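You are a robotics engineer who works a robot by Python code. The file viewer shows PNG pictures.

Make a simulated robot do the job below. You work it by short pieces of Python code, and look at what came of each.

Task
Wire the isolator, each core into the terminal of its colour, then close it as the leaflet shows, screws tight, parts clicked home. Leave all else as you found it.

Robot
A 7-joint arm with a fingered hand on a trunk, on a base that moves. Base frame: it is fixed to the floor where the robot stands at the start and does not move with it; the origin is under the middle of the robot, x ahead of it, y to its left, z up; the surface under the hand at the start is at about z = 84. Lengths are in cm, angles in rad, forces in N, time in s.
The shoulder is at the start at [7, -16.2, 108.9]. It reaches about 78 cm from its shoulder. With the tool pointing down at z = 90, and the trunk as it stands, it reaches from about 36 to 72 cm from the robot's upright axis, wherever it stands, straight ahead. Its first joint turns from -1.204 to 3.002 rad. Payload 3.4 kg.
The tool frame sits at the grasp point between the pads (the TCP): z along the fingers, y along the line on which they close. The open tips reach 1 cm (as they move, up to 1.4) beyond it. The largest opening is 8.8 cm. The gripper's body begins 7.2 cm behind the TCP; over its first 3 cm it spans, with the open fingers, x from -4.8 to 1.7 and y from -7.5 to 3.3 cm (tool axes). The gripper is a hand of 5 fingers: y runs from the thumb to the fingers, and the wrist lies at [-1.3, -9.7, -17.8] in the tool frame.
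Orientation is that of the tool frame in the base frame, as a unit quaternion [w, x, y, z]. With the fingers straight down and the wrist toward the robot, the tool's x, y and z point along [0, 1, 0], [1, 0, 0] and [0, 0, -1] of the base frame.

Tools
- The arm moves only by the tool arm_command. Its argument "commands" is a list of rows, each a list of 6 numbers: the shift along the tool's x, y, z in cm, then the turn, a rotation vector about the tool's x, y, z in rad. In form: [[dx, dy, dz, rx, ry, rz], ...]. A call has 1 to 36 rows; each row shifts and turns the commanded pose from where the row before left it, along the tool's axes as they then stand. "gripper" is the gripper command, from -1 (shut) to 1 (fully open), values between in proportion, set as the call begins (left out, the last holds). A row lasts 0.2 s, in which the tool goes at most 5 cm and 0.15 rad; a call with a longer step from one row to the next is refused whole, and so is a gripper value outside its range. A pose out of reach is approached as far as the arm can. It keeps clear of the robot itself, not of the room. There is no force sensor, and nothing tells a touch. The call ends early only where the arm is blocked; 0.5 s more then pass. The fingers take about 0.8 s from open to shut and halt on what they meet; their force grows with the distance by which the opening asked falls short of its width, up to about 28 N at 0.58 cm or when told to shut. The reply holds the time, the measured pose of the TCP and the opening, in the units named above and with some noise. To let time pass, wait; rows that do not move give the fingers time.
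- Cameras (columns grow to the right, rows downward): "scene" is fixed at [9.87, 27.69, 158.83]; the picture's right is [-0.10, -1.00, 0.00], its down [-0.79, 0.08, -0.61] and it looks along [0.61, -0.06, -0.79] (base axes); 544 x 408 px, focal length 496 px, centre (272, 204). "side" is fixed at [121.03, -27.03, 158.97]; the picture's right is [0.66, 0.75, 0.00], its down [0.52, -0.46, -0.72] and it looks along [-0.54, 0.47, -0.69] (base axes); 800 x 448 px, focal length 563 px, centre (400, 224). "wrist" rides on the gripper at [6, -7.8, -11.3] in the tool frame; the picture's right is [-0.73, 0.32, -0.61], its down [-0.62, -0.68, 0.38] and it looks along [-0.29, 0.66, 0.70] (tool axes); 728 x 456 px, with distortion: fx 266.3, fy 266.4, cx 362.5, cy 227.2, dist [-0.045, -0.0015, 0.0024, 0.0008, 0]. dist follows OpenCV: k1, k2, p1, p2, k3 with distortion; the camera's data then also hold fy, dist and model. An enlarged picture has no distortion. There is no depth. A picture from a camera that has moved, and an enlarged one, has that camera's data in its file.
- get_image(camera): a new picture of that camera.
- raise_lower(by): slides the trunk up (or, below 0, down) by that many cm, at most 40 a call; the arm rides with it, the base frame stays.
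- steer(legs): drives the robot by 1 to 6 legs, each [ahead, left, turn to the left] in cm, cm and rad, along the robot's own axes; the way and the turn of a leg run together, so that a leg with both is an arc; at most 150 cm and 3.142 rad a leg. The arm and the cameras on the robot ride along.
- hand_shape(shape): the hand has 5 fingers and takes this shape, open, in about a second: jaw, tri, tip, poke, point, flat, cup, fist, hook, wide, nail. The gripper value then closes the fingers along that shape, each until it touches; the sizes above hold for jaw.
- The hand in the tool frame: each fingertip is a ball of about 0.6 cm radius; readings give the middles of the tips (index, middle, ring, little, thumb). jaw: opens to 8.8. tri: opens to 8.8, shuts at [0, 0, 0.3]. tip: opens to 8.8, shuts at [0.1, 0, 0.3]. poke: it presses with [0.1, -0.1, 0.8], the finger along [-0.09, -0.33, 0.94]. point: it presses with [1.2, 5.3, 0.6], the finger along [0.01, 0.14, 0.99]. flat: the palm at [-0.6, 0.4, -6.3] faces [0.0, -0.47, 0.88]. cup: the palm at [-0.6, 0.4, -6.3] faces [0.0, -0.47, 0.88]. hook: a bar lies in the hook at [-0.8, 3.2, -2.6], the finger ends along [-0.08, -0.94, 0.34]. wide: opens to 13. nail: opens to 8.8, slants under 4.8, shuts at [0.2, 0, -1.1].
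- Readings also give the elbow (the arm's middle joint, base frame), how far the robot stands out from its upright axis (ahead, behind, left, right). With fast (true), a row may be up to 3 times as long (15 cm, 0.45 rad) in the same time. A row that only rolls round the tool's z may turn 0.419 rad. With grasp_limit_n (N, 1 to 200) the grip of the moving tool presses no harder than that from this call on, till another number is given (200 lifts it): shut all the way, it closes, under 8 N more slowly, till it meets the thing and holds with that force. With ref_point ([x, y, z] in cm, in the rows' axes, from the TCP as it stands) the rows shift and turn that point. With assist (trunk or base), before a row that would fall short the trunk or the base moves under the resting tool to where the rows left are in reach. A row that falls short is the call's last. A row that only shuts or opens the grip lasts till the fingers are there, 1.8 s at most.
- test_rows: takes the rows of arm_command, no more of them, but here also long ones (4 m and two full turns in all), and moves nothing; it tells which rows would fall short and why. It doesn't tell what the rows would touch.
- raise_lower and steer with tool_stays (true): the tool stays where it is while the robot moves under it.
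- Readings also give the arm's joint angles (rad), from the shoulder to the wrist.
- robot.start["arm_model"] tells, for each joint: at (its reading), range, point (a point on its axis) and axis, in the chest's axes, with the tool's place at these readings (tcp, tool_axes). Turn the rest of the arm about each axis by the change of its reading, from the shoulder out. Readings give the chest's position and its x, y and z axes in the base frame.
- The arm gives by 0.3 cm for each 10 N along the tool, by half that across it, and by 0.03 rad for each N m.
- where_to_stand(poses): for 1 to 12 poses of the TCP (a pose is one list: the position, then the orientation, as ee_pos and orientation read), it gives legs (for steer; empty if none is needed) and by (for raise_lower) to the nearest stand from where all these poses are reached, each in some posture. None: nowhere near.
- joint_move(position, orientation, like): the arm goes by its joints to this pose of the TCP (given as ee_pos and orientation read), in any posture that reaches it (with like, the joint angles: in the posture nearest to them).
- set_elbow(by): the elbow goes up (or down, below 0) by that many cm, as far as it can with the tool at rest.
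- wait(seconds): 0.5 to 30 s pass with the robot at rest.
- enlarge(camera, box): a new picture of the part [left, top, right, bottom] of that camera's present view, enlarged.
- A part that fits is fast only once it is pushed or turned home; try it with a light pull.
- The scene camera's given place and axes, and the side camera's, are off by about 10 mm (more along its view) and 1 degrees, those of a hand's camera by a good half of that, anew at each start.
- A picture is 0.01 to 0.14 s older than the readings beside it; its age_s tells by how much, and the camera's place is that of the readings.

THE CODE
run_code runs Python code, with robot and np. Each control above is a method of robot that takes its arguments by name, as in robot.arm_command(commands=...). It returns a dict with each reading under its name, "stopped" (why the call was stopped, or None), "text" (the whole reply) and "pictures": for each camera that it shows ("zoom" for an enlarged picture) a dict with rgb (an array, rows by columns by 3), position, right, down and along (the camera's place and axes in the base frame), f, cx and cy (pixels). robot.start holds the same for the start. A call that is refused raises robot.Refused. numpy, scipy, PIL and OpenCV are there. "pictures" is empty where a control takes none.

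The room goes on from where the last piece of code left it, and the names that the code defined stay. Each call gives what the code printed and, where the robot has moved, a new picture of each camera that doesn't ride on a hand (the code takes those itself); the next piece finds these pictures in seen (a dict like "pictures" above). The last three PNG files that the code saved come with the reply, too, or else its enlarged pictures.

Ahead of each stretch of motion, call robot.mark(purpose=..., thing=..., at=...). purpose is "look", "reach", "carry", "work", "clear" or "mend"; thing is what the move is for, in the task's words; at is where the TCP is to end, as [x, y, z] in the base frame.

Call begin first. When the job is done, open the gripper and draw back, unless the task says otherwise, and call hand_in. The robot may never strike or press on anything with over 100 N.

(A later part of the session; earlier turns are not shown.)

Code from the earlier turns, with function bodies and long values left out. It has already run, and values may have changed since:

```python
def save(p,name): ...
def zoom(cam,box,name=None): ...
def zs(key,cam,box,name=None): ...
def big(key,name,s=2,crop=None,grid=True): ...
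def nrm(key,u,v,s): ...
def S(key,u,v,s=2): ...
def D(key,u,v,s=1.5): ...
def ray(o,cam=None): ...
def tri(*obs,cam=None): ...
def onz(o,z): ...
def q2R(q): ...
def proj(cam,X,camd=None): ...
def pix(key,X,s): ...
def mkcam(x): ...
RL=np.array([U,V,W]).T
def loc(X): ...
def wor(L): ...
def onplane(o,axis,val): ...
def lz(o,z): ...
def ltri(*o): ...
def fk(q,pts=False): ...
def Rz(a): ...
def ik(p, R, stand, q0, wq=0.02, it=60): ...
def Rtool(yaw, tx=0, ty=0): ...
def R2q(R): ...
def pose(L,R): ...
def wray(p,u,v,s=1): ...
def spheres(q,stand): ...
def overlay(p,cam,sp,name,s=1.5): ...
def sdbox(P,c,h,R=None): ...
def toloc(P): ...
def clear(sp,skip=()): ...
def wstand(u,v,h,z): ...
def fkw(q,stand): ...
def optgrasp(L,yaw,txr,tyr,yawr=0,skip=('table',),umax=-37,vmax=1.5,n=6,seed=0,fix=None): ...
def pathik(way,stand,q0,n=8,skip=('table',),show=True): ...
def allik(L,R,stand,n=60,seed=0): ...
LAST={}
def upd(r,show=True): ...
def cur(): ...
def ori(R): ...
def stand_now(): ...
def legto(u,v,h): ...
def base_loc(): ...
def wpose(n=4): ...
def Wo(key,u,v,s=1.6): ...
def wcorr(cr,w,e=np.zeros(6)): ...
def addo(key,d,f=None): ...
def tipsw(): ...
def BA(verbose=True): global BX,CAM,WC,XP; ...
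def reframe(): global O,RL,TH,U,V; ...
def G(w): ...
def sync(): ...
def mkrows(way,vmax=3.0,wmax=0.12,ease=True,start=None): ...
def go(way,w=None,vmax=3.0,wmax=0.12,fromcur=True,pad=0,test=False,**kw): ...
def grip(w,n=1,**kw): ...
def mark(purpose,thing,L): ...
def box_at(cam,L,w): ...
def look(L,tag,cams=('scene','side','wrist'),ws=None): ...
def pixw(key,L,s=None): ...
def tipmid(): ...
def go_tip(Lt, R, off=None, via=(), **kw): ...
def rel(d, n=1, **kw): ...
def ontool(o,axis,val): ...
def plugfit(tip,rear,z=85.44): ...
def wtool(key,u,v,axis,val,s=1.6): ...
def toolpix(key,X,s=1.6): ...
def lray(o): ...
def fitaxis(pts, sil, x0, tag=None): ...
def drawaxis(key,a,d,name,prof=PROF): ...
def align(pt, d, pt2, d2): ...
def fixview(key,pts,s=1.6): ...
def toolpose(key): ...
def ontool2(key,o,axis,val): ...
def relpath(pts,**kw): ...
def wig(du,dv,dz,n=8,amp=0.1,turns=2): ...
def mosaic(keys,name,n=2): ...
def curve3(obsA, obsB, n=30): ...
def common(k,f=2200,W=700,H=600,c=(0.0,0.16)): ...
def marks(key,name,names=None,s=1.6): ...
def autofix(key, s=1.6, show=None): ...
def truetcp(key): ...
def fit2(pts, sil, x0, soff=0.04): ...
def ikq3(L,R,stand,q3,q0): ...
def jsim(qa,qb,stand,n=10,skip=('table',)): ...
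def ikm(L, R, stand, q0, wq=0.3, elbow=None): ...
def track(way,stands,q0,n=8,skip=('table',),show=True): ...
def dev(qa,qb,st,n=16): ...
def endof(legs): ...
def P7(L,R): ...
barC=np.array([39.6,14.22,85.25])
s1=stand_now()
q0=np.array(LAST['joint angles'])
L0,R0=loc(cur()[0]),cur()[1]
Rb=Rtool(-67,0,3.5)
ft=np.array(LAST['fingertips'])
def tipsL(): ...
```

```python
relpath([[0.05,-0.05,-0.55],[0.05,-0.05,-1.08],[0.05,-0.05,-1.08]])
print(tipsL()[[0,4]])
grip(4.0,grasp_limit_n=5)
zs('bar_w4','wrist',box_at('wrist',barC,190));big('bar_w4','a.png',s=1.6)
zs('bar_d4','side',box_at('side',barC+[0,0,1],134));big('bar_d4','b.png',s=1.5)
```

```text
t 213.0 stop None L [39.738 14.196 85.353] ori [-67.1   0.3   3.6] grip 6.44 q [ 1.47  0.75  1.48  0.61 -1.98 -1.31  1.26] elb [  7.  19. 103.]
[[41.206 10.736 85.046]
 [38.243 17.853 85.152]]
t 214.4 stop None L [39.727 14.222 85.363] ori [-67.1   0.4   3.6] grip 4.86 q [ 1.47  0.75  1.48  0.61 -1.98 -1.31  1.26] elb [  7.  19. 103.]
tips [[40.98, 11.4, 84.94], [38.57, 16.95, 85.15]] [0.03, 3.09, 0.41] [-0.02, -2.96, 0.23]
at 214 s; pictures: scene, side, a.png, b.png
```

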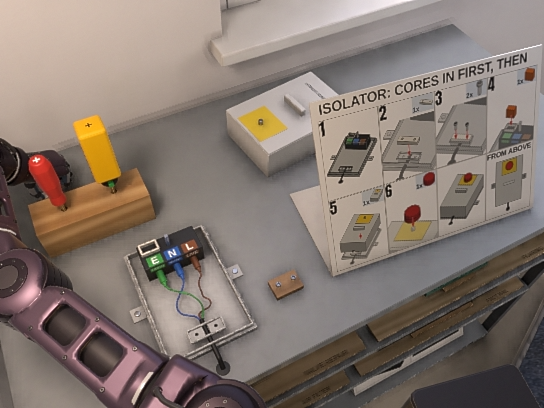

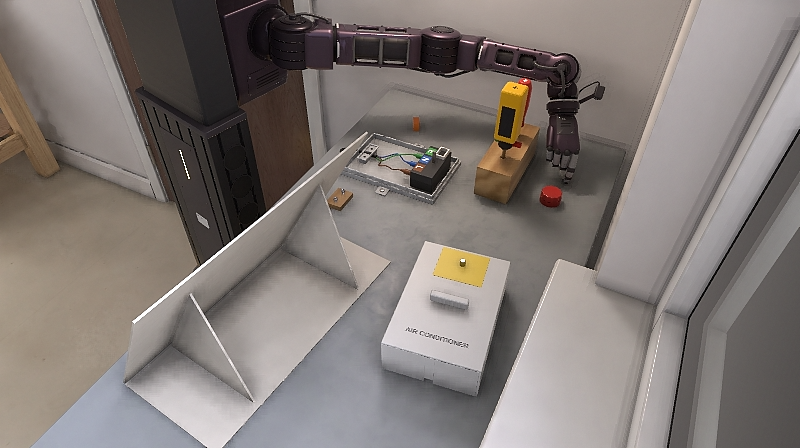

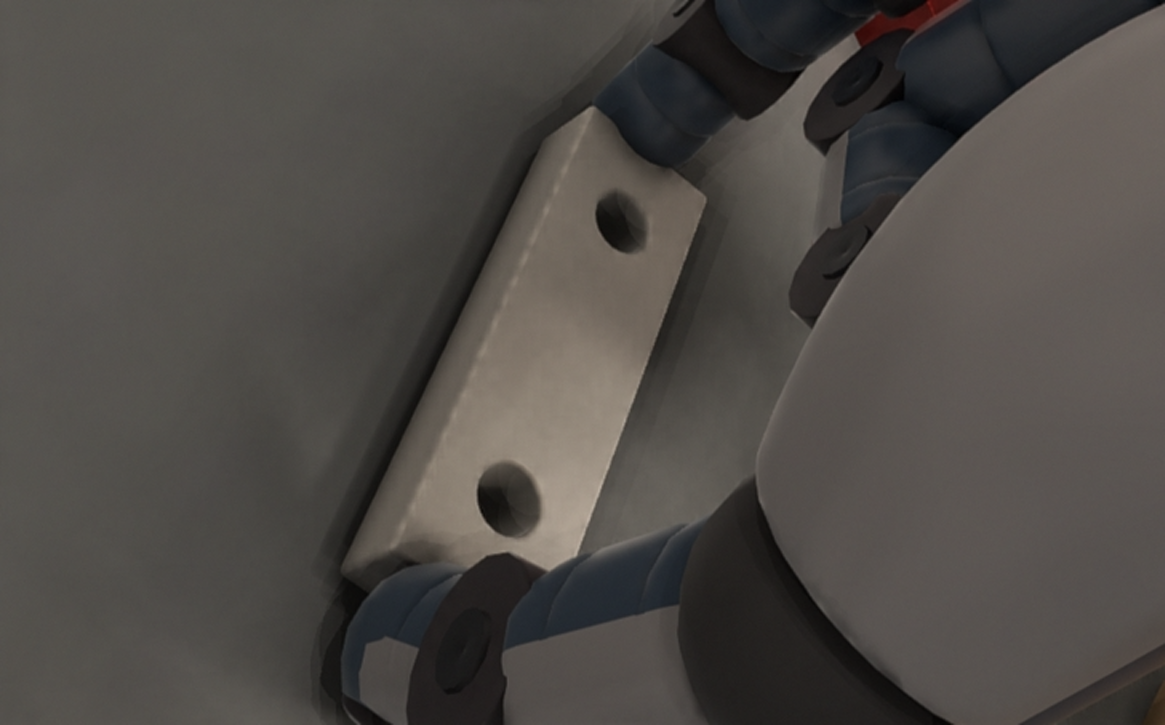

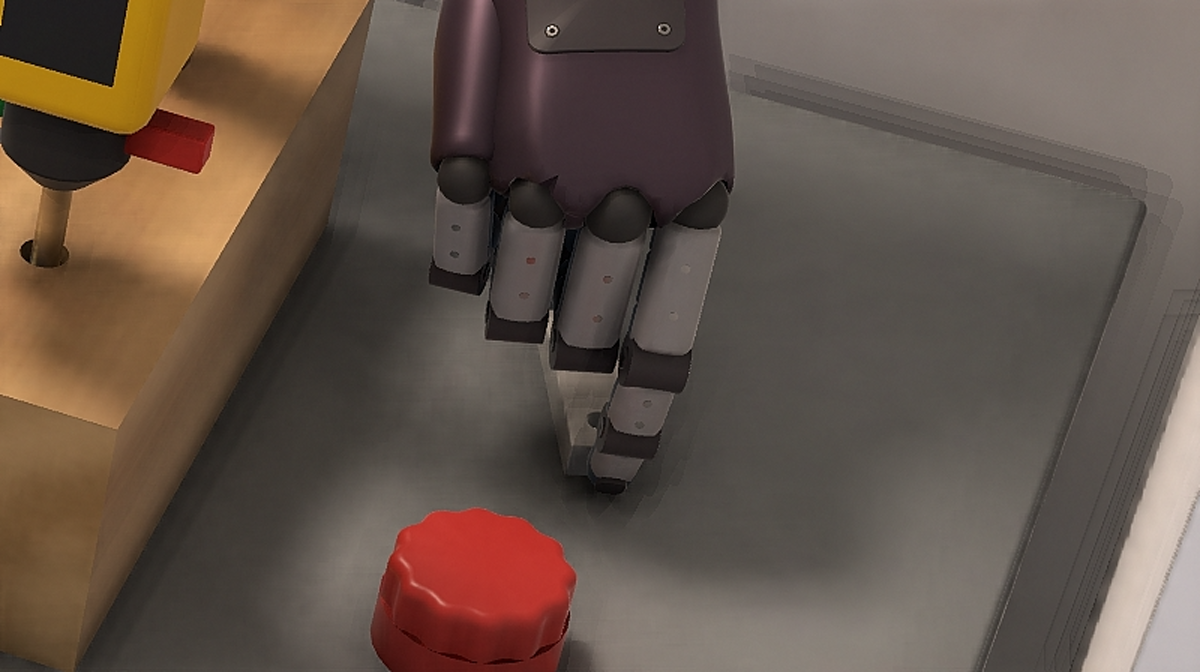

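```python
for t in tipsL()[[0,4]]: print(pixw('bar_w4',t),pixw('bar_d4',t))
boxb=box_at('wrist',barC,190)
mark('carry','clamp bar',[0,0,87])
relpath([[0,0,0.4],[0,0,0.9],[0,0,1.5]])
print(LAST['fingertips'])
zs('bar_w5','wrist',boxb);big('bar_w5','a.png',s=1.6)
zs('bar_d5','side',box_at('side',barC+[0,0,1],134));big('bar_d5','b.png',s=1.5)
```

```text
[648. 124.] [623. 469.]
[451. 651.] [585. 302.]
t 215.4 stop None L [39.509 14.138 86.773] ori [-67.1   0.4   3.6] grip 4.71 q [ 1.5   0.74  1.45  0.63 -1.98 -1.32  1.23] elb [  7.  20. 104.]
[[0.04, 2.97, 0.28], [-0.68, -0.2, -4.81], [-2.09, -0.51, -5.26], [-3.02, -0.59, -5.62], [0.04, -3.1, 0.23]]
at 215 s; pictures: scene, side, a.png, b.png
```

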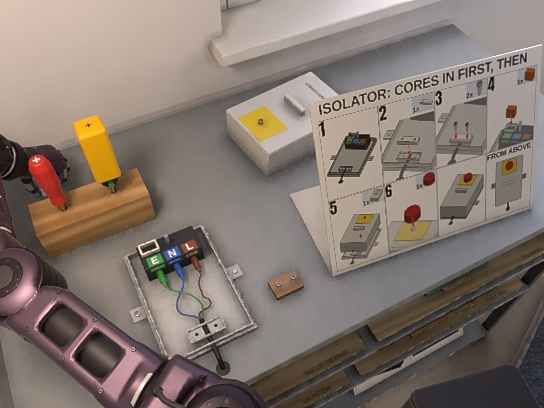

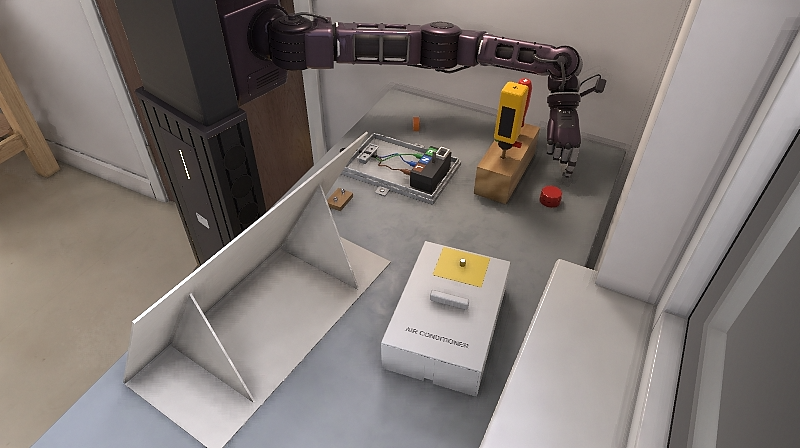

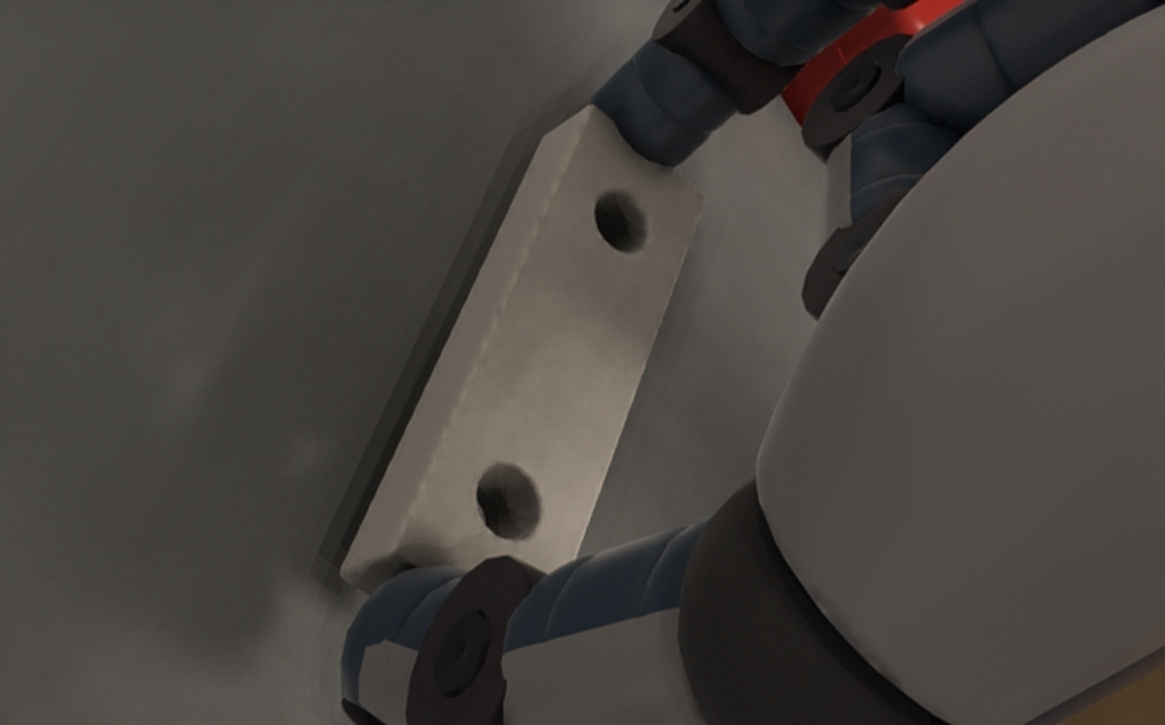

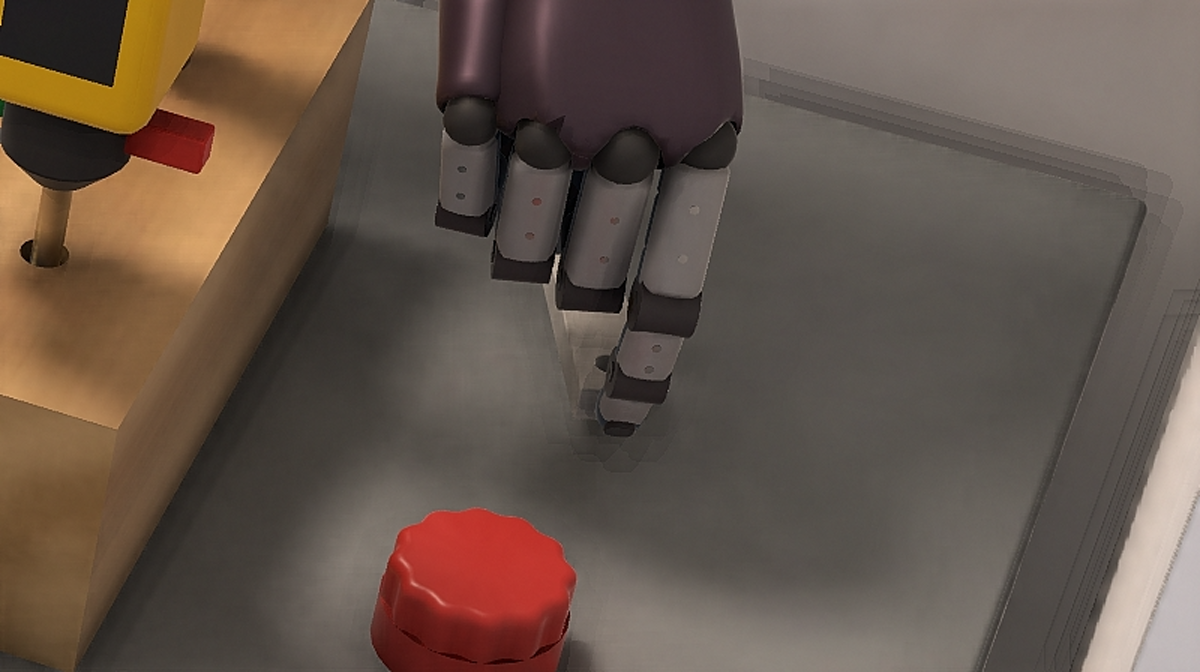

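```python
s1=stand_now();s1h=s1[:3]+(s1[3]+23,);q0=np.array(LAST['joint angles']);L0,R0=loc(cur()[0])+[0,0,23],cur()[1]
print(s1h,L0)
for L,yaw in (([36.0,-14,109.8],-25),([36.5,-14,109.8],-25),([36.8,-14,109.8],-25)):
    R=Rtool(yaw,0,0)
    q1=track([(L0,R0),(L,R)],s1h,q0,n=12)
    s2=wstand(-41.7,0,25,127.3)
    qa=track([(L,R),(L,R)],[s1h,s2],q1,n=16)
    qb,e,P=ikq3(L,R,s2,-1.57,[1.57,0.6,-1.57,qa[3],1.1,-1.1,qa[6]])
    print('    right',qb.round(2),round(e,3),dev(qa,qb,s2))
jsim(qa,qb,s2)
qc=track([(L,R),([0,0,103],Rtool(90,0,3.5)),([0,0,87],Rtool(90,0,3.5))],s2,qb,n=16,skip=('table','block'))
s3=s2[:3]+(115,)
qd=track([([0,0,91],Rtool(90,0,3.5)),([0,0,87],Rtool(90,0,3.5))],s3,ikm([0,0,91],Rtool(90,0,3.5),s3,qc)[0],n=16,skip=('table','block'))
```

```text
(7.65, 20.12, np.float64(1.7313909871920174), 127.73) [ 39.509  14.138 109.773]
   [ 36.  -14.  109.8] q [ 1.87  1.07  1.53  1.31 -1.33 -0.88 -0.77] err 0.00 elbow [ 11.   9. 132.] {'wallL': 2.5}
   [ 36.  -14.  109.8] q [ 1.6   0.09  1.64  0.73 -1.69 -0.9   0.07] err 0.00 elbow [  1.  -4. 128.] {}
    right [ 1.57  0.76 -1.57  0.73  1.06 -1.16  0.95] 0.0 [29.4  0.  40.2]
   [ 36.5 -14.  109.8] q [ 1.87  1.08  1.53  1.27 -1.35 -0.87 -0.75] err 0.00 elbow [ 11.   9. 132.] {'wallL': 2.6}
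   [ 36.5 -14.  109.8] q [ 1.59  0.13  1.63  0.65 -1.71 -0.91  0.12] err 0.00 elbow [  2.  -5. 128.] {}
    right [ 1.57  0.72 -1.57  0.65  1.08 -1.14  0.91] 0.0 [26.5  0.  36.2]
   [ 36.8 -14.  109.8] q [ 1.87  1.09  1.53  1.25 -1.36 -0.87 -0.73] err 0.00 elbow [ 11.   9. 132.] {'wallL': 2.7}
   [ 36.8 -14.  109.8] q [ 1.59  0.15  1.62  0.6  -1.72 -0.91  0.15] err 0.00 elbow [  2.  -6. 128.] {}
    right [ 1.57  0.7  -1.57  0.6   1.09 -1.13  0.88] 0.0 [24.4  0.  33.4]
  0.0 tcp [ 37. -14. 110.] zdir [ 0.  0. -1.] elb [  2.  -6. 128.] {}
  0.1 tcp [ 39. -18. 116.] zdir [ 0.2 -0.  -1. ] elb [  2.  -7. 129.] {}
  0.2 tcp [ 41. -19. 123.] zdir [ 0.3 -0.  -0.9] elb [  2.  -9. 129.] {}
  0.3 tcp [ 42. -19. 128.] zdir [ 0.4 -0.  -0.9] elb [  2. -10. 130.] {'wallB': 6.0}
  0.4 tcp [ 42. -17. 132.] zdir [ 0.5 -0.  -0.9] elb [  2. -11. 130.] {'wallB': 5.7}
  0.5 tcp [ 43. -14. 133.] zdir [ 0.6  0.  -0.8] elb [  2. -11. 131.] {'wallB': 5.4}
  0.6 tcp [ 43. -11. 132.] zdir [ 0.5  0.  -0.9] elb [  2. -12. 130.] {'wallB': 5.2}
  0.7 tcp [ 42.  -9. 129.] zdir [ 0.4  0.  -0.9] elb [  2. -13. 130.] {'wallB': 5.2}
  0.8 tcp [ 42.  -9. 123.] zdir [ 0.3  0.  -0.9] elb [  2. -14. 129.] {'wallB': 5.6}
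  0.9 tcp [ 40. -10. 117.] zdir [ 0.2  0.  -1. ] elb [  2. -15. 128.] {}
  1.0 tcp [ 37. -14. 110.] zdir [-0. -0. -1.] elb [  2. -17. 128.] {}
   [  0   0 103] q [ 1.39  1.32 -1.63  2.18  1.68 -0.81 -0.37] err 0.00 elbow [ -7. -34. 125.] {}
   [ 0  0 87] q [ 1.07  1.13 -1.78  1.88  1.56 -0.44 -0.57] err 0.00 elbow [ -5. -30. 119.] {}
   [ 0  0 87] q [ 1.29  1.29 -1.65  2.13  1.62 -0.72 -0.4 ] err 0.00 elbow [ -7. -33. 112.] {}
at 215 s; pictures: none, as the robot has not moved
```

```python
r=upd(robot.raise_lower(by=23))
if not r['stopped']:
    r=go([([37.1,-14,109.8],Rtool(-25,0,0))],vmax=3.5)
    if not r['stopped']:
        leg=legto(-42,0,25);print(leg)
        r=upd(robot.steer(legs=[leg],tool_stays=True));print(base_loc())
zs('bar_w6','wrist',boxb);big('bar_w6','a.png',s=1.6)
s2=stand_now();qa=np.array(LAST['joint angles']);Lm,Rm=fkw(qa,s2)
qb,e,P=ikq3(loc(Lm),Rm,s2,-1.57,[1.57,0.6,-1.57,qa[3],1.1,-1.1,qa[6]]);print(qb.round(2),dev(qa,qb,s2))
```

```text
t 218.5 stop None L [ 39.48   14.225 109.553] ori [-67.1   0.4   3.6] grip 4.71 q [ 1.49  0.74  1.44  0.64 -1.96 -1.33  1.23] elb [  7.  20. 126.]
t 221.9 stop None L [ 37.158 -14.023 110.083] ori [-25.1  -0.2  -0.2] grip 4.71 q [ 1.94  1.08  1.5   1.25 -1.4  -0.84 -0.73] elb [ 10.   9. 132.]
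[-4.16643362003476, 3.2397154900908216, -0.9039830989238116]
t 229.7 stop None L [ 37.085 -14.415 110.003] ori [-25.2   0.2  -0. ] grip 4.72 q [ 1.59  0.19  1.6   0.52 -1.73 -0.93  0.2 ] elb [  2.  -7. 128.]
(array([-42.438,   0.29 ]), np.float64(24.88444008063901))
[ 1.58  0.67 -1.57  0.52  1.11 -1.11  0.84] [21.1  0.  29. ]
at 230 s; pictures: scene, side, a.png
```

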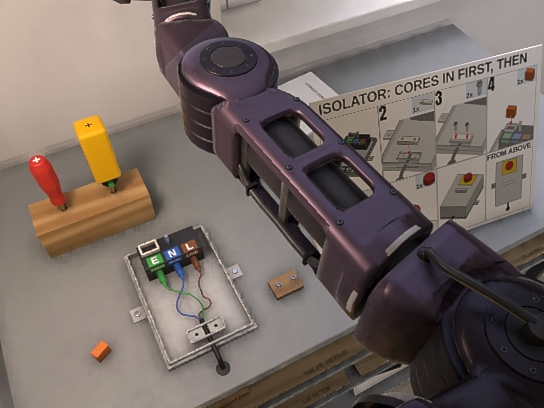

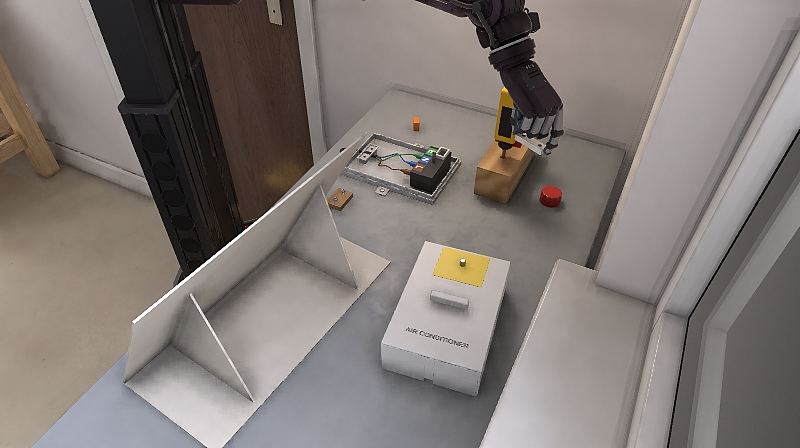

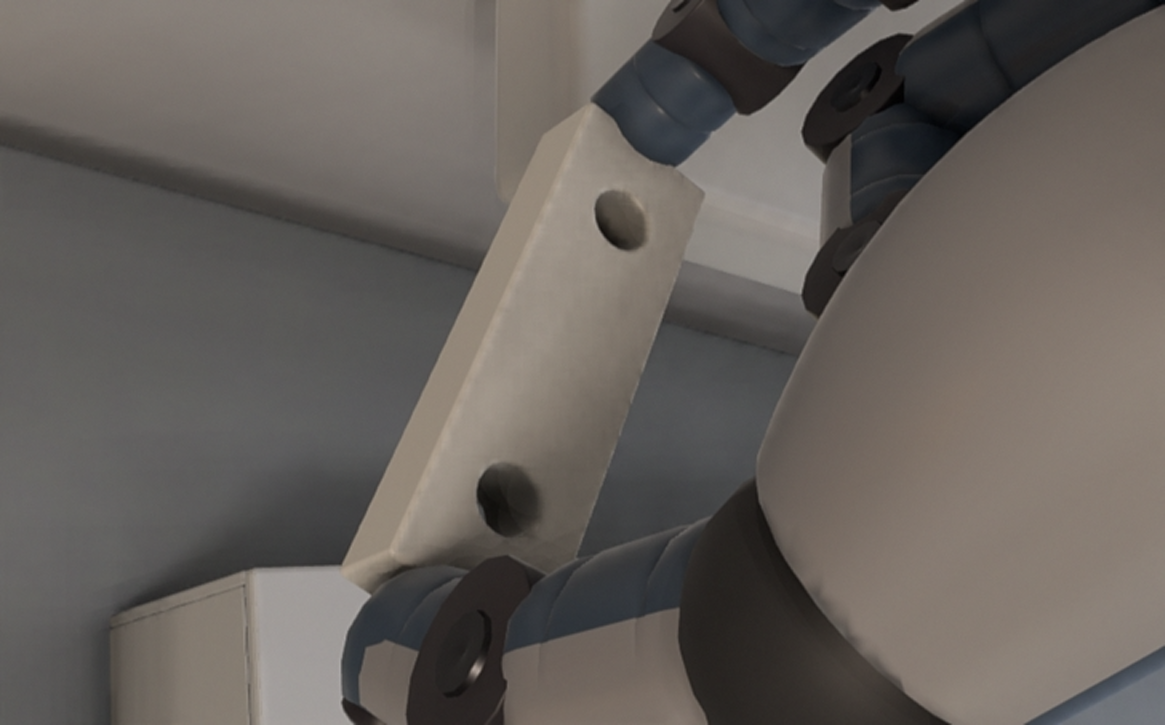

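```python
best=None
for q3 in (-0.8,-1.0,-1.2,-1.57):
  for yaw in (-25,0):
    R=Rtool(yaw,0,0);L=loc(Lm)+ (np.array([0.3,0,0]) if yaw==-25 else np.array([1.0,4.2,0]))
    qb,e,P=ikq3(L,R,s2,q3,[1.5,0.6,q3,0.4,-q3-0.4,-1.1,0.5]);print(q3,yaw,qb.round(2),round(e,2),dev(qa,qb,s2))
R=Rtool(-10,0,0);qb,e,P=ikq3(loc(Lm)+[0.8,2.4,0],R,s2,-1.1,[1.5,0.6,-1.1,0.4,0.8,-1.1,0.5]);print(qb.round(2),e,dev(qa,qb,s2));jsim(qa,qb,s2)
```

```text
-0.8 -25 [ 1.42  0.58 -0.8   0.45  0.5  -1.21  0.67] 0.0 [12.1  0.  17. ]
-0.8 0 [ 1.46  0.54 -0.8   0.33  0.76 -1.06  0.16] 0.0 [11.9  0.  16.8]
-1.0 -25 [ 1.46  0.61 -1.    0.45  0.67 -1.19  0.71] 0.0 [14.   0.  19.7]
-1.0 0 [ 1.49  0.56 -1.    0.33  0.94 -1.03  0.18] 0.0 [13.4  0.  19. ]
-1.2 -25 [ 1.5   0.62 -1.2   0.45  0.83 -1.16  0.74] 0.0 [16.   0.  22.4]
-1.2 0 [ 1.52  0.57 -1.2   0.33  1.11 -1.    0.2 ] 0.0 [15.   0.  21.2]
-1.57 -25 [ 1.58  0.63 -1.57  0.45  1.13 -1.09  0.79] 0.0 [19.7  0.  27.1]
-1.57 0 [ 1.58  0.58 -1.57  0.33  1.43 -0.95  0.22] 0.0 [17.8  0.  25.1]
[ 1.48  0.61 -1.1   0.43  0.9  -1.08  0.45] 4.117594375855249e-14 [15.4  0.  21.6]
  0.0 tcp [ 37. -14. 110.] zdir [ 0. -0. -1.] elb [  2.  -7. 128.] {}
  0.1 tcp [ 39. -17. 115.] zdir [ 0.1 -0.  -1. ] elb [  2.  -8. 129.] {}
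  0.2 tcp [ 40. -17. 119.] zdir [ 0.2 -0.  -1. ] elb [  2.  -9. 129.] {}
  0.3 tcp [ 41. -17. 122.] zdir [ 0.3 -0.  -1. ] elb [  2. -10. 129.] {'wallB': 5.8}
  0.4 tcp [ 42. -16. 124.] zdir [ 0.4 -0.  -0.9] elb [  2. -11. 130.] {'wallB': 5.2}
  0.5 tcp [ 42. -15. 125.] zdir [ 0.4  0.  -0.9] elb [  2. -11. 130.] {'wallB': 4.9}
  0.6 tcp [ 42. -13. 124.] zdir [ 0.4  0.  -0.9] elb [  2. -12. 129.] {'wallB': 4.8}
  0.7 tcp [ 42. -11. 122.] zdir [ 0.3  0.  -1. ] elb [  2. -12. 129.] {'wallB': 5.0}
  0.8 tcp [ 41. -11. 119.] zdir [ 0.2  0.  -1. ] elb [  2. -13. 128.] {'wallB': 5.5}
  0.9 tcp [ 40. -11. 115.] zdir [ 0.1  0.  -1. ] elb [  2. -14. 128.] {}
  1.0 tcp [ 38. -12. 110.] zdir [-0. -0. -1.] elb [  2. -15. 127.] {}
at 230 s; pictures: none, as the robot has not moved
```

```python
pb,Rb_=fkw(qb,s2)
try:
    r=upd(robot.joint_move(position=[float(x) for x in pb],orientation=[float(x) for x in R2q(Rb_)],like=[float(x) for x in qb]))
except robot.Refused as e: print('refused',e)
zs('bar_w7','wrist',boxb);big('bar_w7','a.png',s=1.6)
s2=stand_now();q0=np.array(LAST['joint angles']);L0,R0=loc(cur()[0]),cur()[1]
qc=track([(L0,R0),([10,-2,107],Rtool(60,0,2)),([0,0,100],Rtool(90,0,3.5))],s2,q0,n=16,skip=('table','block'))
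```

```text
refused it found no way there; nothing moved
   [ 10  -2 107] q [ 2.03 -0.28  2.23  2.   -1.27 -1.36 -2.32] err 0.00 elbow [ -6.   6. 140.] {}
   [  0   0 100] q [ 1.96 -0.26  2.46  2.13 -1.39 -1.36 -2.9 ] err 0.00 elbow [ -5.   6. 137.] {}
at 230 s; pictures: scene, side, a.png
```

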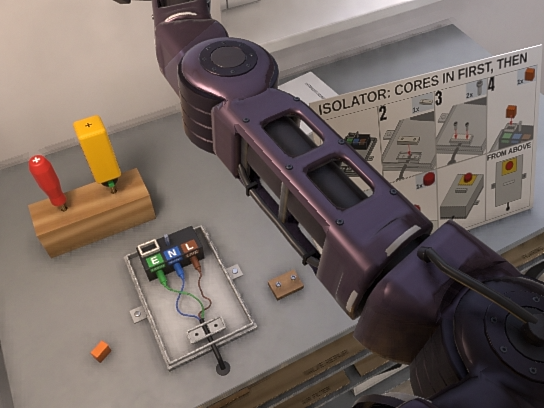

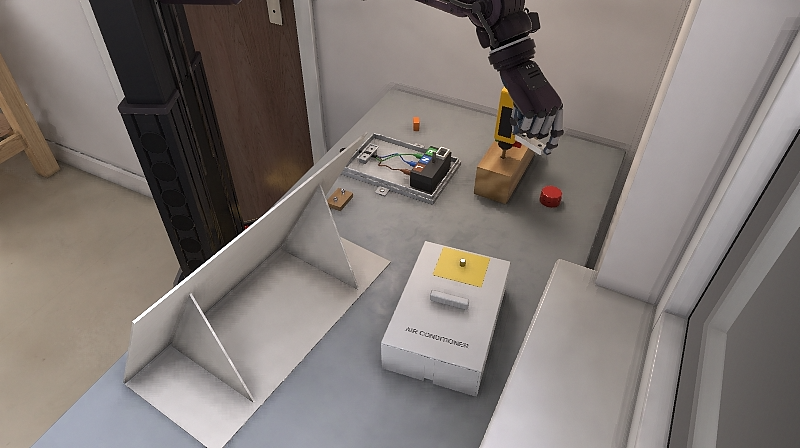

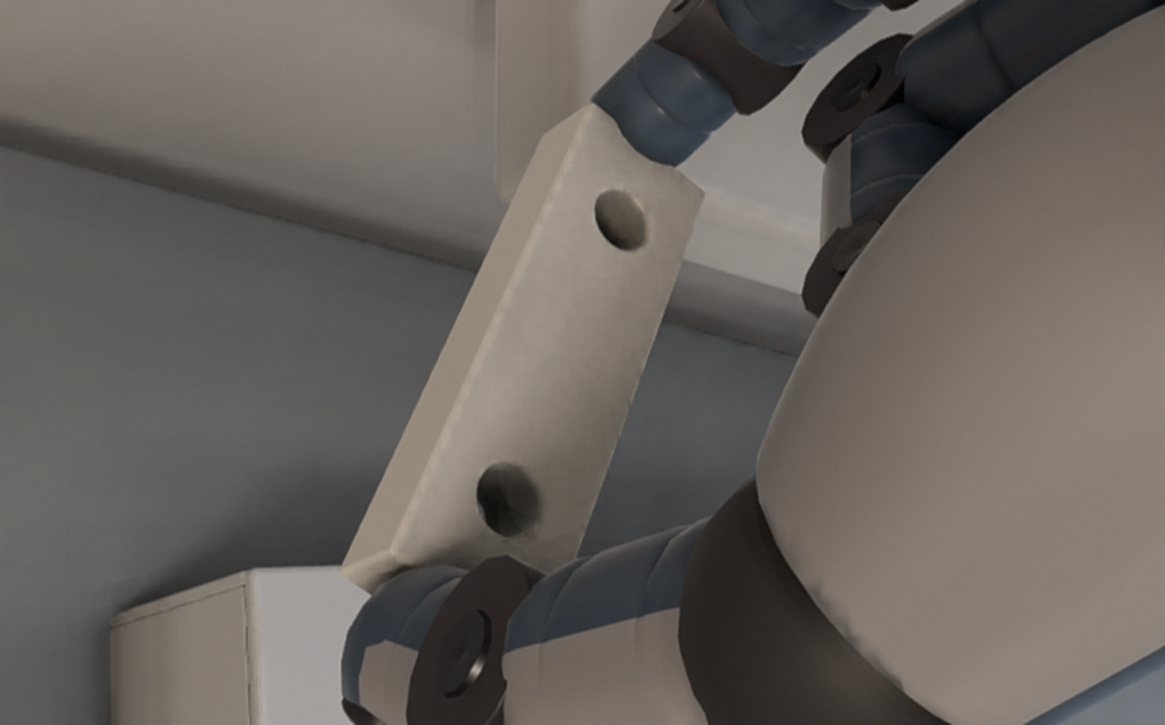

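```python
done=False
for dL,yaw,q3 in (([0.4,2.4,0],-10,-0.9),([0,0,0],-25,-0.7),([-0.3,0,0],-25,-0.4)):
    R=Rtool(yaw,0,0);L=loc(cur()[0])+dL
    qb,e,P=ikq3(L,R,s2,q3,[1.5,0.6,q3,0.5,-q3-0.3,-1.1,0.5]);print(qb.round(2),dev(q0,qb,s2))
    try:
        r=upd(robot.joint_move(position=[float(x) for x in wor(L)],orientation=[float(x) for x in R2q(R)],like=[float(x) for x in qb]));done=True;break
    except robot.Refused as e: print('refused',e)
zs('bar_w7','wrist',boxb);big('bar_w7','a.png',s=1.6)
```

```text
[ 1.41  0.63 -0.9   0.52  0.73 -1.14  0.45] [14.   0.  20.1]
refused it found no way there; nothing moved
[ 1.37  0.59 -0.7   0.51  0.43 -1.25  0.67] [11.6  0.  16.2]
refused it found no way there; nothing moved
[ 1.3   0.55 -0.4   0.58  0.19 -1.3   0.6 ] [ 9.3  0.  12.3]
refused it found no way there; nothing moved
at 230 s; pictures: scene, side, a.png
```

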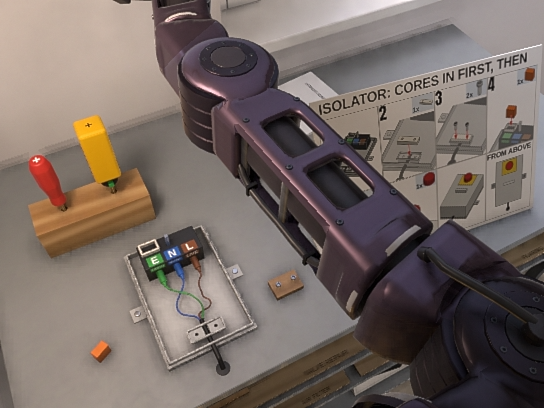

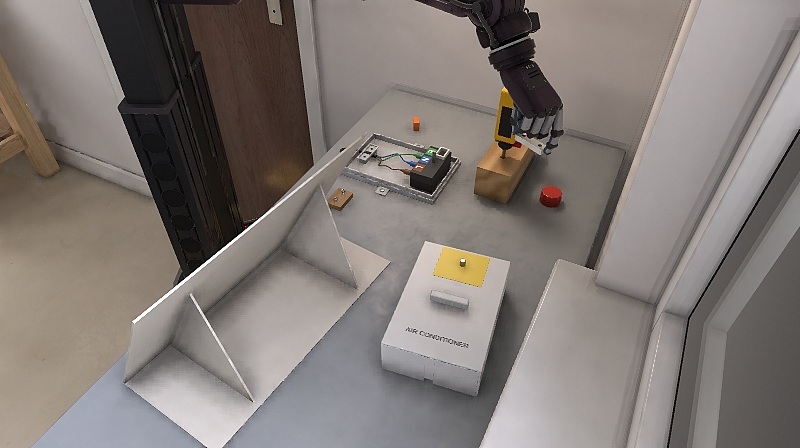

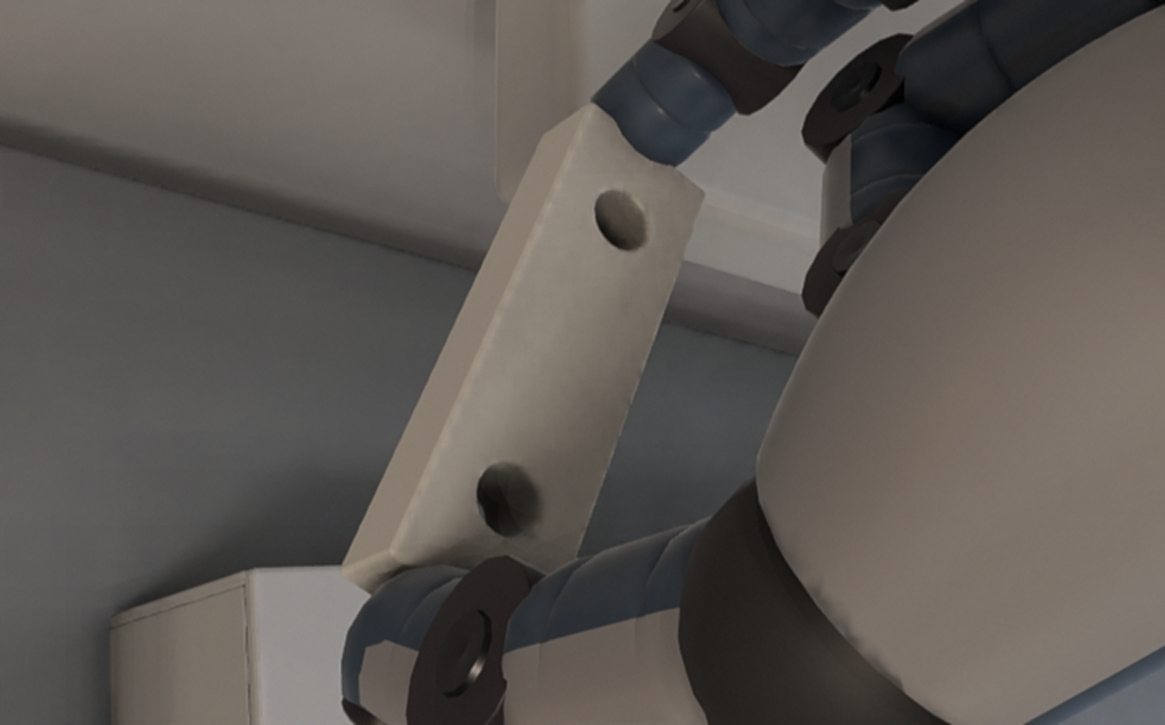

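```python
r=upd(robot.set_elbow(by=-6));print(r['text'])
s2=stand_now();qa=np.array(LAST['joint angles']);Lm,Rm=fkw(qa,s2)
for q3 in (-0.6,-0.3,-0.15,0,0.15,0.3,0.6):
    qq,e,P=ikq3(loc(Lm),Rm,s2,q3,qa+np.array([0,0,q3-qa[2],0,-(q3-qa[2]),0,0]));print(q3,qq.round(2),round(e,3),loc(P[3]).round(2))
```

```text
t 231.5 stop None L [ 37.044 -14.409 110.023] ori [-25.2   0.2  -0. ] grip 4.7 q [ 1.33  0.35  0.36  0.52 -0.52 -1.25  0.37] elb [  2. -10. 123.]
time: 231.5
ee_pos: [81.98, 33.54, 109.91]
orientation: [-0.001, 0.725, 0.688, -0.001]
grip_width: 4.7
shape: tip
fingertips: [[-0.04, 2.95, 0.24], [-0.68, -0.2, -4.81], [-2.09, -0.51, -5.26], [-3.02, -0.59, -5.62], [0.04, -3.1, 0.23]]
joint angles: [1.33, 0.353, 0.365, 0.525, -0.517, -1.246, 0.372]
elbow: [47.48, 24.32, 123.07]
trunk travel left (down, up): [-76.2, 17.8]
robot x, y, heading: [2.84, 17.1, 0.822]
stands out: [69.5, 26.1, 26.1, 51.3]
chest position: [3.48, 17.08, 127.73]
chest axes: [[0.6809, 0.7324, -0.0012], [-0.7324, 0.6809, 0.0022], [0.0024, -0.0007, 1.0]]
-0.6 [ 1.36  0.58 -0.6   0.52  0.34 -1.27  0.65] 0.0 [  1.88 -14.44 124.59]
-0.3 [ 1.32  0.51 -0.3   0.52  0.09 -1.29  0.57] 0.0 [  1.88 -13.32 123.89]
-0.15 [ 1.32  0.48 -0.15  0.52 -0.05 -1.29  0.52] 0.0 [  1.88 -12.67 123.66]
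0 [ 1.31  0.44  0.    0.52 -0.18 -1.28  0.48] 0.0 [  1.88 -11.98 123.53]
0.15 [ 1.32  0.41  0.15  0.52 -0.32 -1.27  0.43] 0.0 [  1.87 -11.26 123.51]
0.3 [ 1.32  0.37  0.3   0.52 -0.46 -1.26  0.39] 0.0 [  1.87 -10.55 123.6 ]
0.6 [ 1.36  0.3   0.6   0.53 -0.74 -1.2   0.31] 0.0 [  1.86  -9.18 124.12]
at 232 s; pictures: scene, side
```

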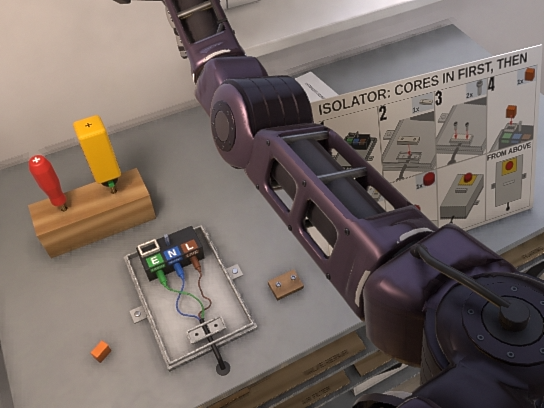

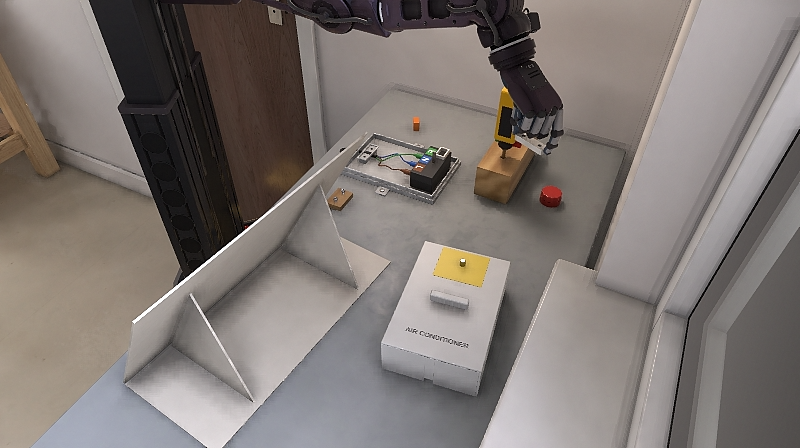

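```python
cands=[]
for L,yaw,q3 in (([30,-5,110],30,-1.3),([34,-8,110],10,-1.2),([36.5,-12,110],-10,-1.0),([37,-14.4,110],-25,-0.6)):
    R=Rtool(yaw,0,0)
    qb,e,P=ikq3(L,R,s2,q3,[1.5,0.8,q3,0.9,-q3-0.2,-1.1,0.3]);d=dev(qa,qb,s2);print(qb.round(2),round(e,2),d)
    cl_=min(min(v.min() for v in clear(spheres(qa*(1-t)+qb*t,s2),('table',)).values()) for t in np.linspace(0,1,15));print('  clearance',round(cl_,1))
    if cl_>3.5 and e<0.05: cands.append((L,R,qb))
for L,R,qb in cands:
    try:
        r=upd(robot.joint_move(position=[float(x) for x in wor(L)],orientation=[float(x) for x in R2q(R)],like=[float(x) for x in qb]));break
    except robot.Refused as e: print('refused',e)
zs('bar_w7','wrist',boxb);big('bar_w7','a.png',s=1.6)
```

```text
[ 1.42  0.93 -1.3   1.14  1.35 -1.03  0.12] 0.0 [13.7  0.  20.2]
  clearance 6.5
[ 1.4   0.83 -1.2   0.93  1.11 -1.09  0.37] 0.0 [10.1  0.  14.9]
  clearance 6.6
[ 1.38  0.71 -1.    0.69  0.81 -1.17  0.55] 0.0 [5.8 0.  8.5]
  clearance 7.1
[ 1.35  0.58 -0.6   0.53  0.35 -1.26  0.65] 0.0 [2.1 0.  3.2]
  clearance 8.1
refused it found no way there; nothing moved
refused it found no way there; nothing moved
refused it found no way there; nothing moved
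t 233.4 stop None L [ 37.138 -14.285 109.953] ori [-25.3  -0.1   0.2] grip 4.67 q [ 1.36  0.56 -0.53  0.51  0.28 -1.26  0.63] elb [  2. -14. 124.]
at 233 s; pictures: scene, side, a.png
```

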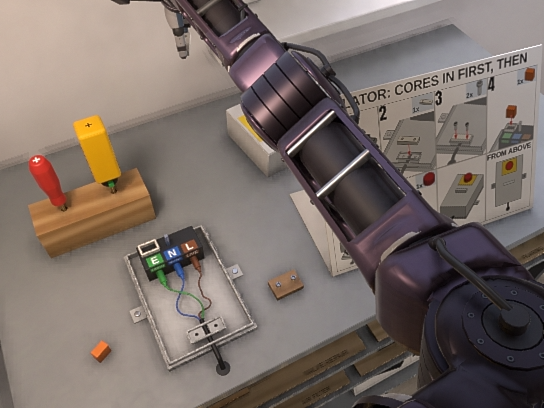

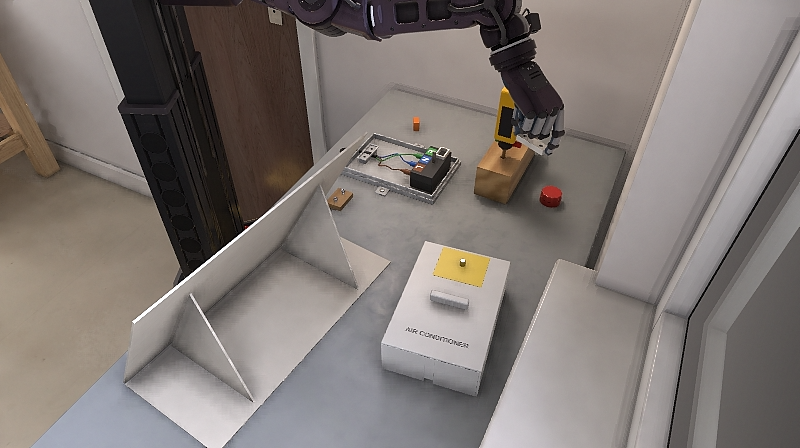

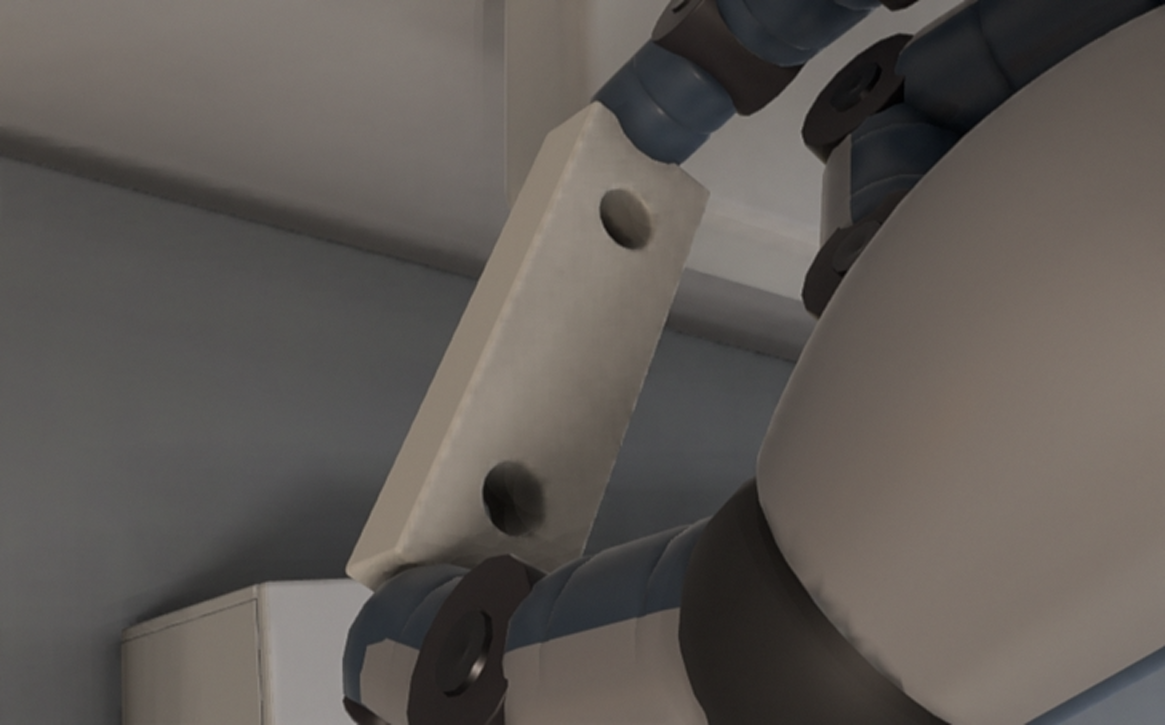

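```python
r=upd(robot.set_elbow(by=4))
s2=stand_now();q0=np.array(LAST['joint angles']);L0,R0=loc(cur()[0]),cur()[1]
way=[([12,-3,106],Rtool(55,0,2)),([0,0,94],Rtool(90,0,3.5))]
qc=track([(L0,R0)]+way+[([0,0,87],Rtool(90,0,3.5))],s2,q0,n=16,skip=('table','block'))
go(way,vmax=3.5,test=True)
```

```text
t 235.1 stop None L [ 37.137 -14.339 109.933] ori [-25.3   0.    0.3] grip 4.67 q [ 1.52  0.66 -1.46  0.51  1.02 -1.1   0.83] elb [  2. -16. 128.]
   [ 12  -3 106] q [ 1.34  1.3  -1.48  1.93  1.41 -0.82  0.15] err 0.00 elbow [ -7. -33. 127.] {}
   [ 0  0 94] q [ 1.09  1.21 -1.64  2.    1.55 -0.59 -0.49] err 0.00 elbow [ -6. -32. 123.] {}
   [ 0  0 87] q [ 0.96  1.1  -1.68  1.82  1.57 -0.45 -0.62] err 0.00 elbow [ -6. -30. 119.] {}
20 every row is in reach
fingertips at the last pose, as now bent (base frame): [[41.0, 35.2, 93.6], [43.1, 32.7, 98.7], [44.6, 33.0, 99.1], [45.4, 33.2, 99.5], [43.3, 29.7, 93.8]]
at 235 s; pictures: scene, side
```

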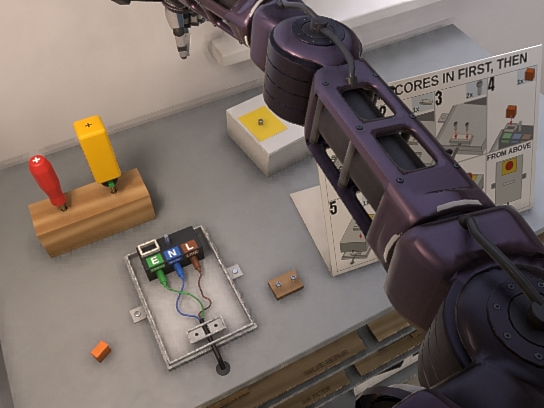

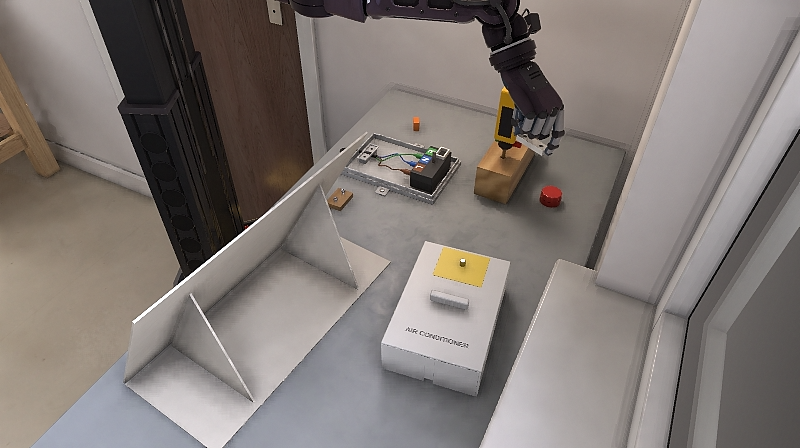

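```python
zs('fr_s','scene',box_at('scene',[0,0,86],92));zs('fr_d','side',box_at('side',[0,0,86],134))
way=[([12,-3,105],Rtool(55,0,2)),([0,0,90],Rtool(90,0.3,3.6))]
go(way,vmax=3.5,pad=1)
look([0,0,87.5],'pl1',ws={'wrist':200})
print({k:loc(v).round(2) for k,v in XP.items()})
```

```text
t 239.9 stop None L [-0.087 -0.272 90.093] ori [90.2  0.7  3.9] grip 4.74 q [ 1.04  1.17 -1.66  1.94  1.54 -0.55 -0.52] elb [ -6. -31. 120.]
{'L_TL': array([14.46, -1.81, 88.8 ]), 'L_TR': array([14.47, -4.19, 88.8 ]), 'L_BR': array([12.71, -4.2 , 88.8 ]), 'L_BL': array([12.71, -1.82, 88.8 ]), 'N_TL': array([14.48,  1.19, 88.8 ]), 'N_TR': array([14.46, -1.17, 88.8 ]), 'N_BR': array([12.7 , -1.21, 88.8 ]), 'N_BL': array([12.69,  1.19, 88.8 ]), 'E_BL': array([12.69,  4.16, 88.8 ]), 'E_BR': array([12.7 ,  1.78, 88.8 ]), 'spindle': array([15.5 , -0.03, 91.41]), 'holeL': array([ 0.  ,  1.59, 85.9 ]), 'holeR': array([-0.  , -1.59, 85.9 ]), 'gtip': array([11.65, -4.54, 85.43]), 'btip': array([10.58, -0.31, 85.44]), 'rivR': array([ 7.98, -8.59, 84.92]), 'scr1': array([  1.81, -13.58,  86.23]), 'scr2': array([  1.82, -16.36,  86.25]), 'y1': array([ 35.56, -22.31,  91.17]), 'y2': array([ 36.5 , -28.75,  91.17]), 'y3': array([ 28.63, -29.88,  91.17]), 'y4': array([ 27.7 , -23.45,  91.18]), 'stud': array([ 32.05, -25.71,  92.18]), 'cvFR': array([ 41.85, -42.82,  91.05]), 'drv': array([ 28.5 ,   4.82, 106.85]), 'red': array([ 28.11,  13.52, 103.83]), 'blk1': array([31.75, -0.52, 91.25]), 'blk3': array([24.84, -0.47, 91.25]), 'blk3b': array([24.84, -0.47, 84.31]), 'drvhole': array([28.37,  4.75, 91.26]), 'barh1': array([40.07, 12.62, 85.14]), 'barc1': array([41.17, 12.  , 85.14]), 'barc2': array([39.73, 11.37, 85.14]), 'scb1': array([  3.48, -12.5 ,  85.34]), 'scb1b': array([  3.47, -12.53,  84.31]),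 'scb2': array([  0.01, -12.5 ,  85.32]), 'tabR1': array([ 9.13, -9.58, 84.62]), 'tabR2': array([ 6.81, -9.6 , 84.62]), 'tabL1': array([ 9.13,  9.53, 84.62]), 'hE': array([12.46,  2.98, 86.65]), 'hN': array([12.46, -0.01, 86.65]), 'hL': array([12.47, -3.  , 86.65])}
at 240 s; pictures: scene, side, a.png, b.png, c.png
```

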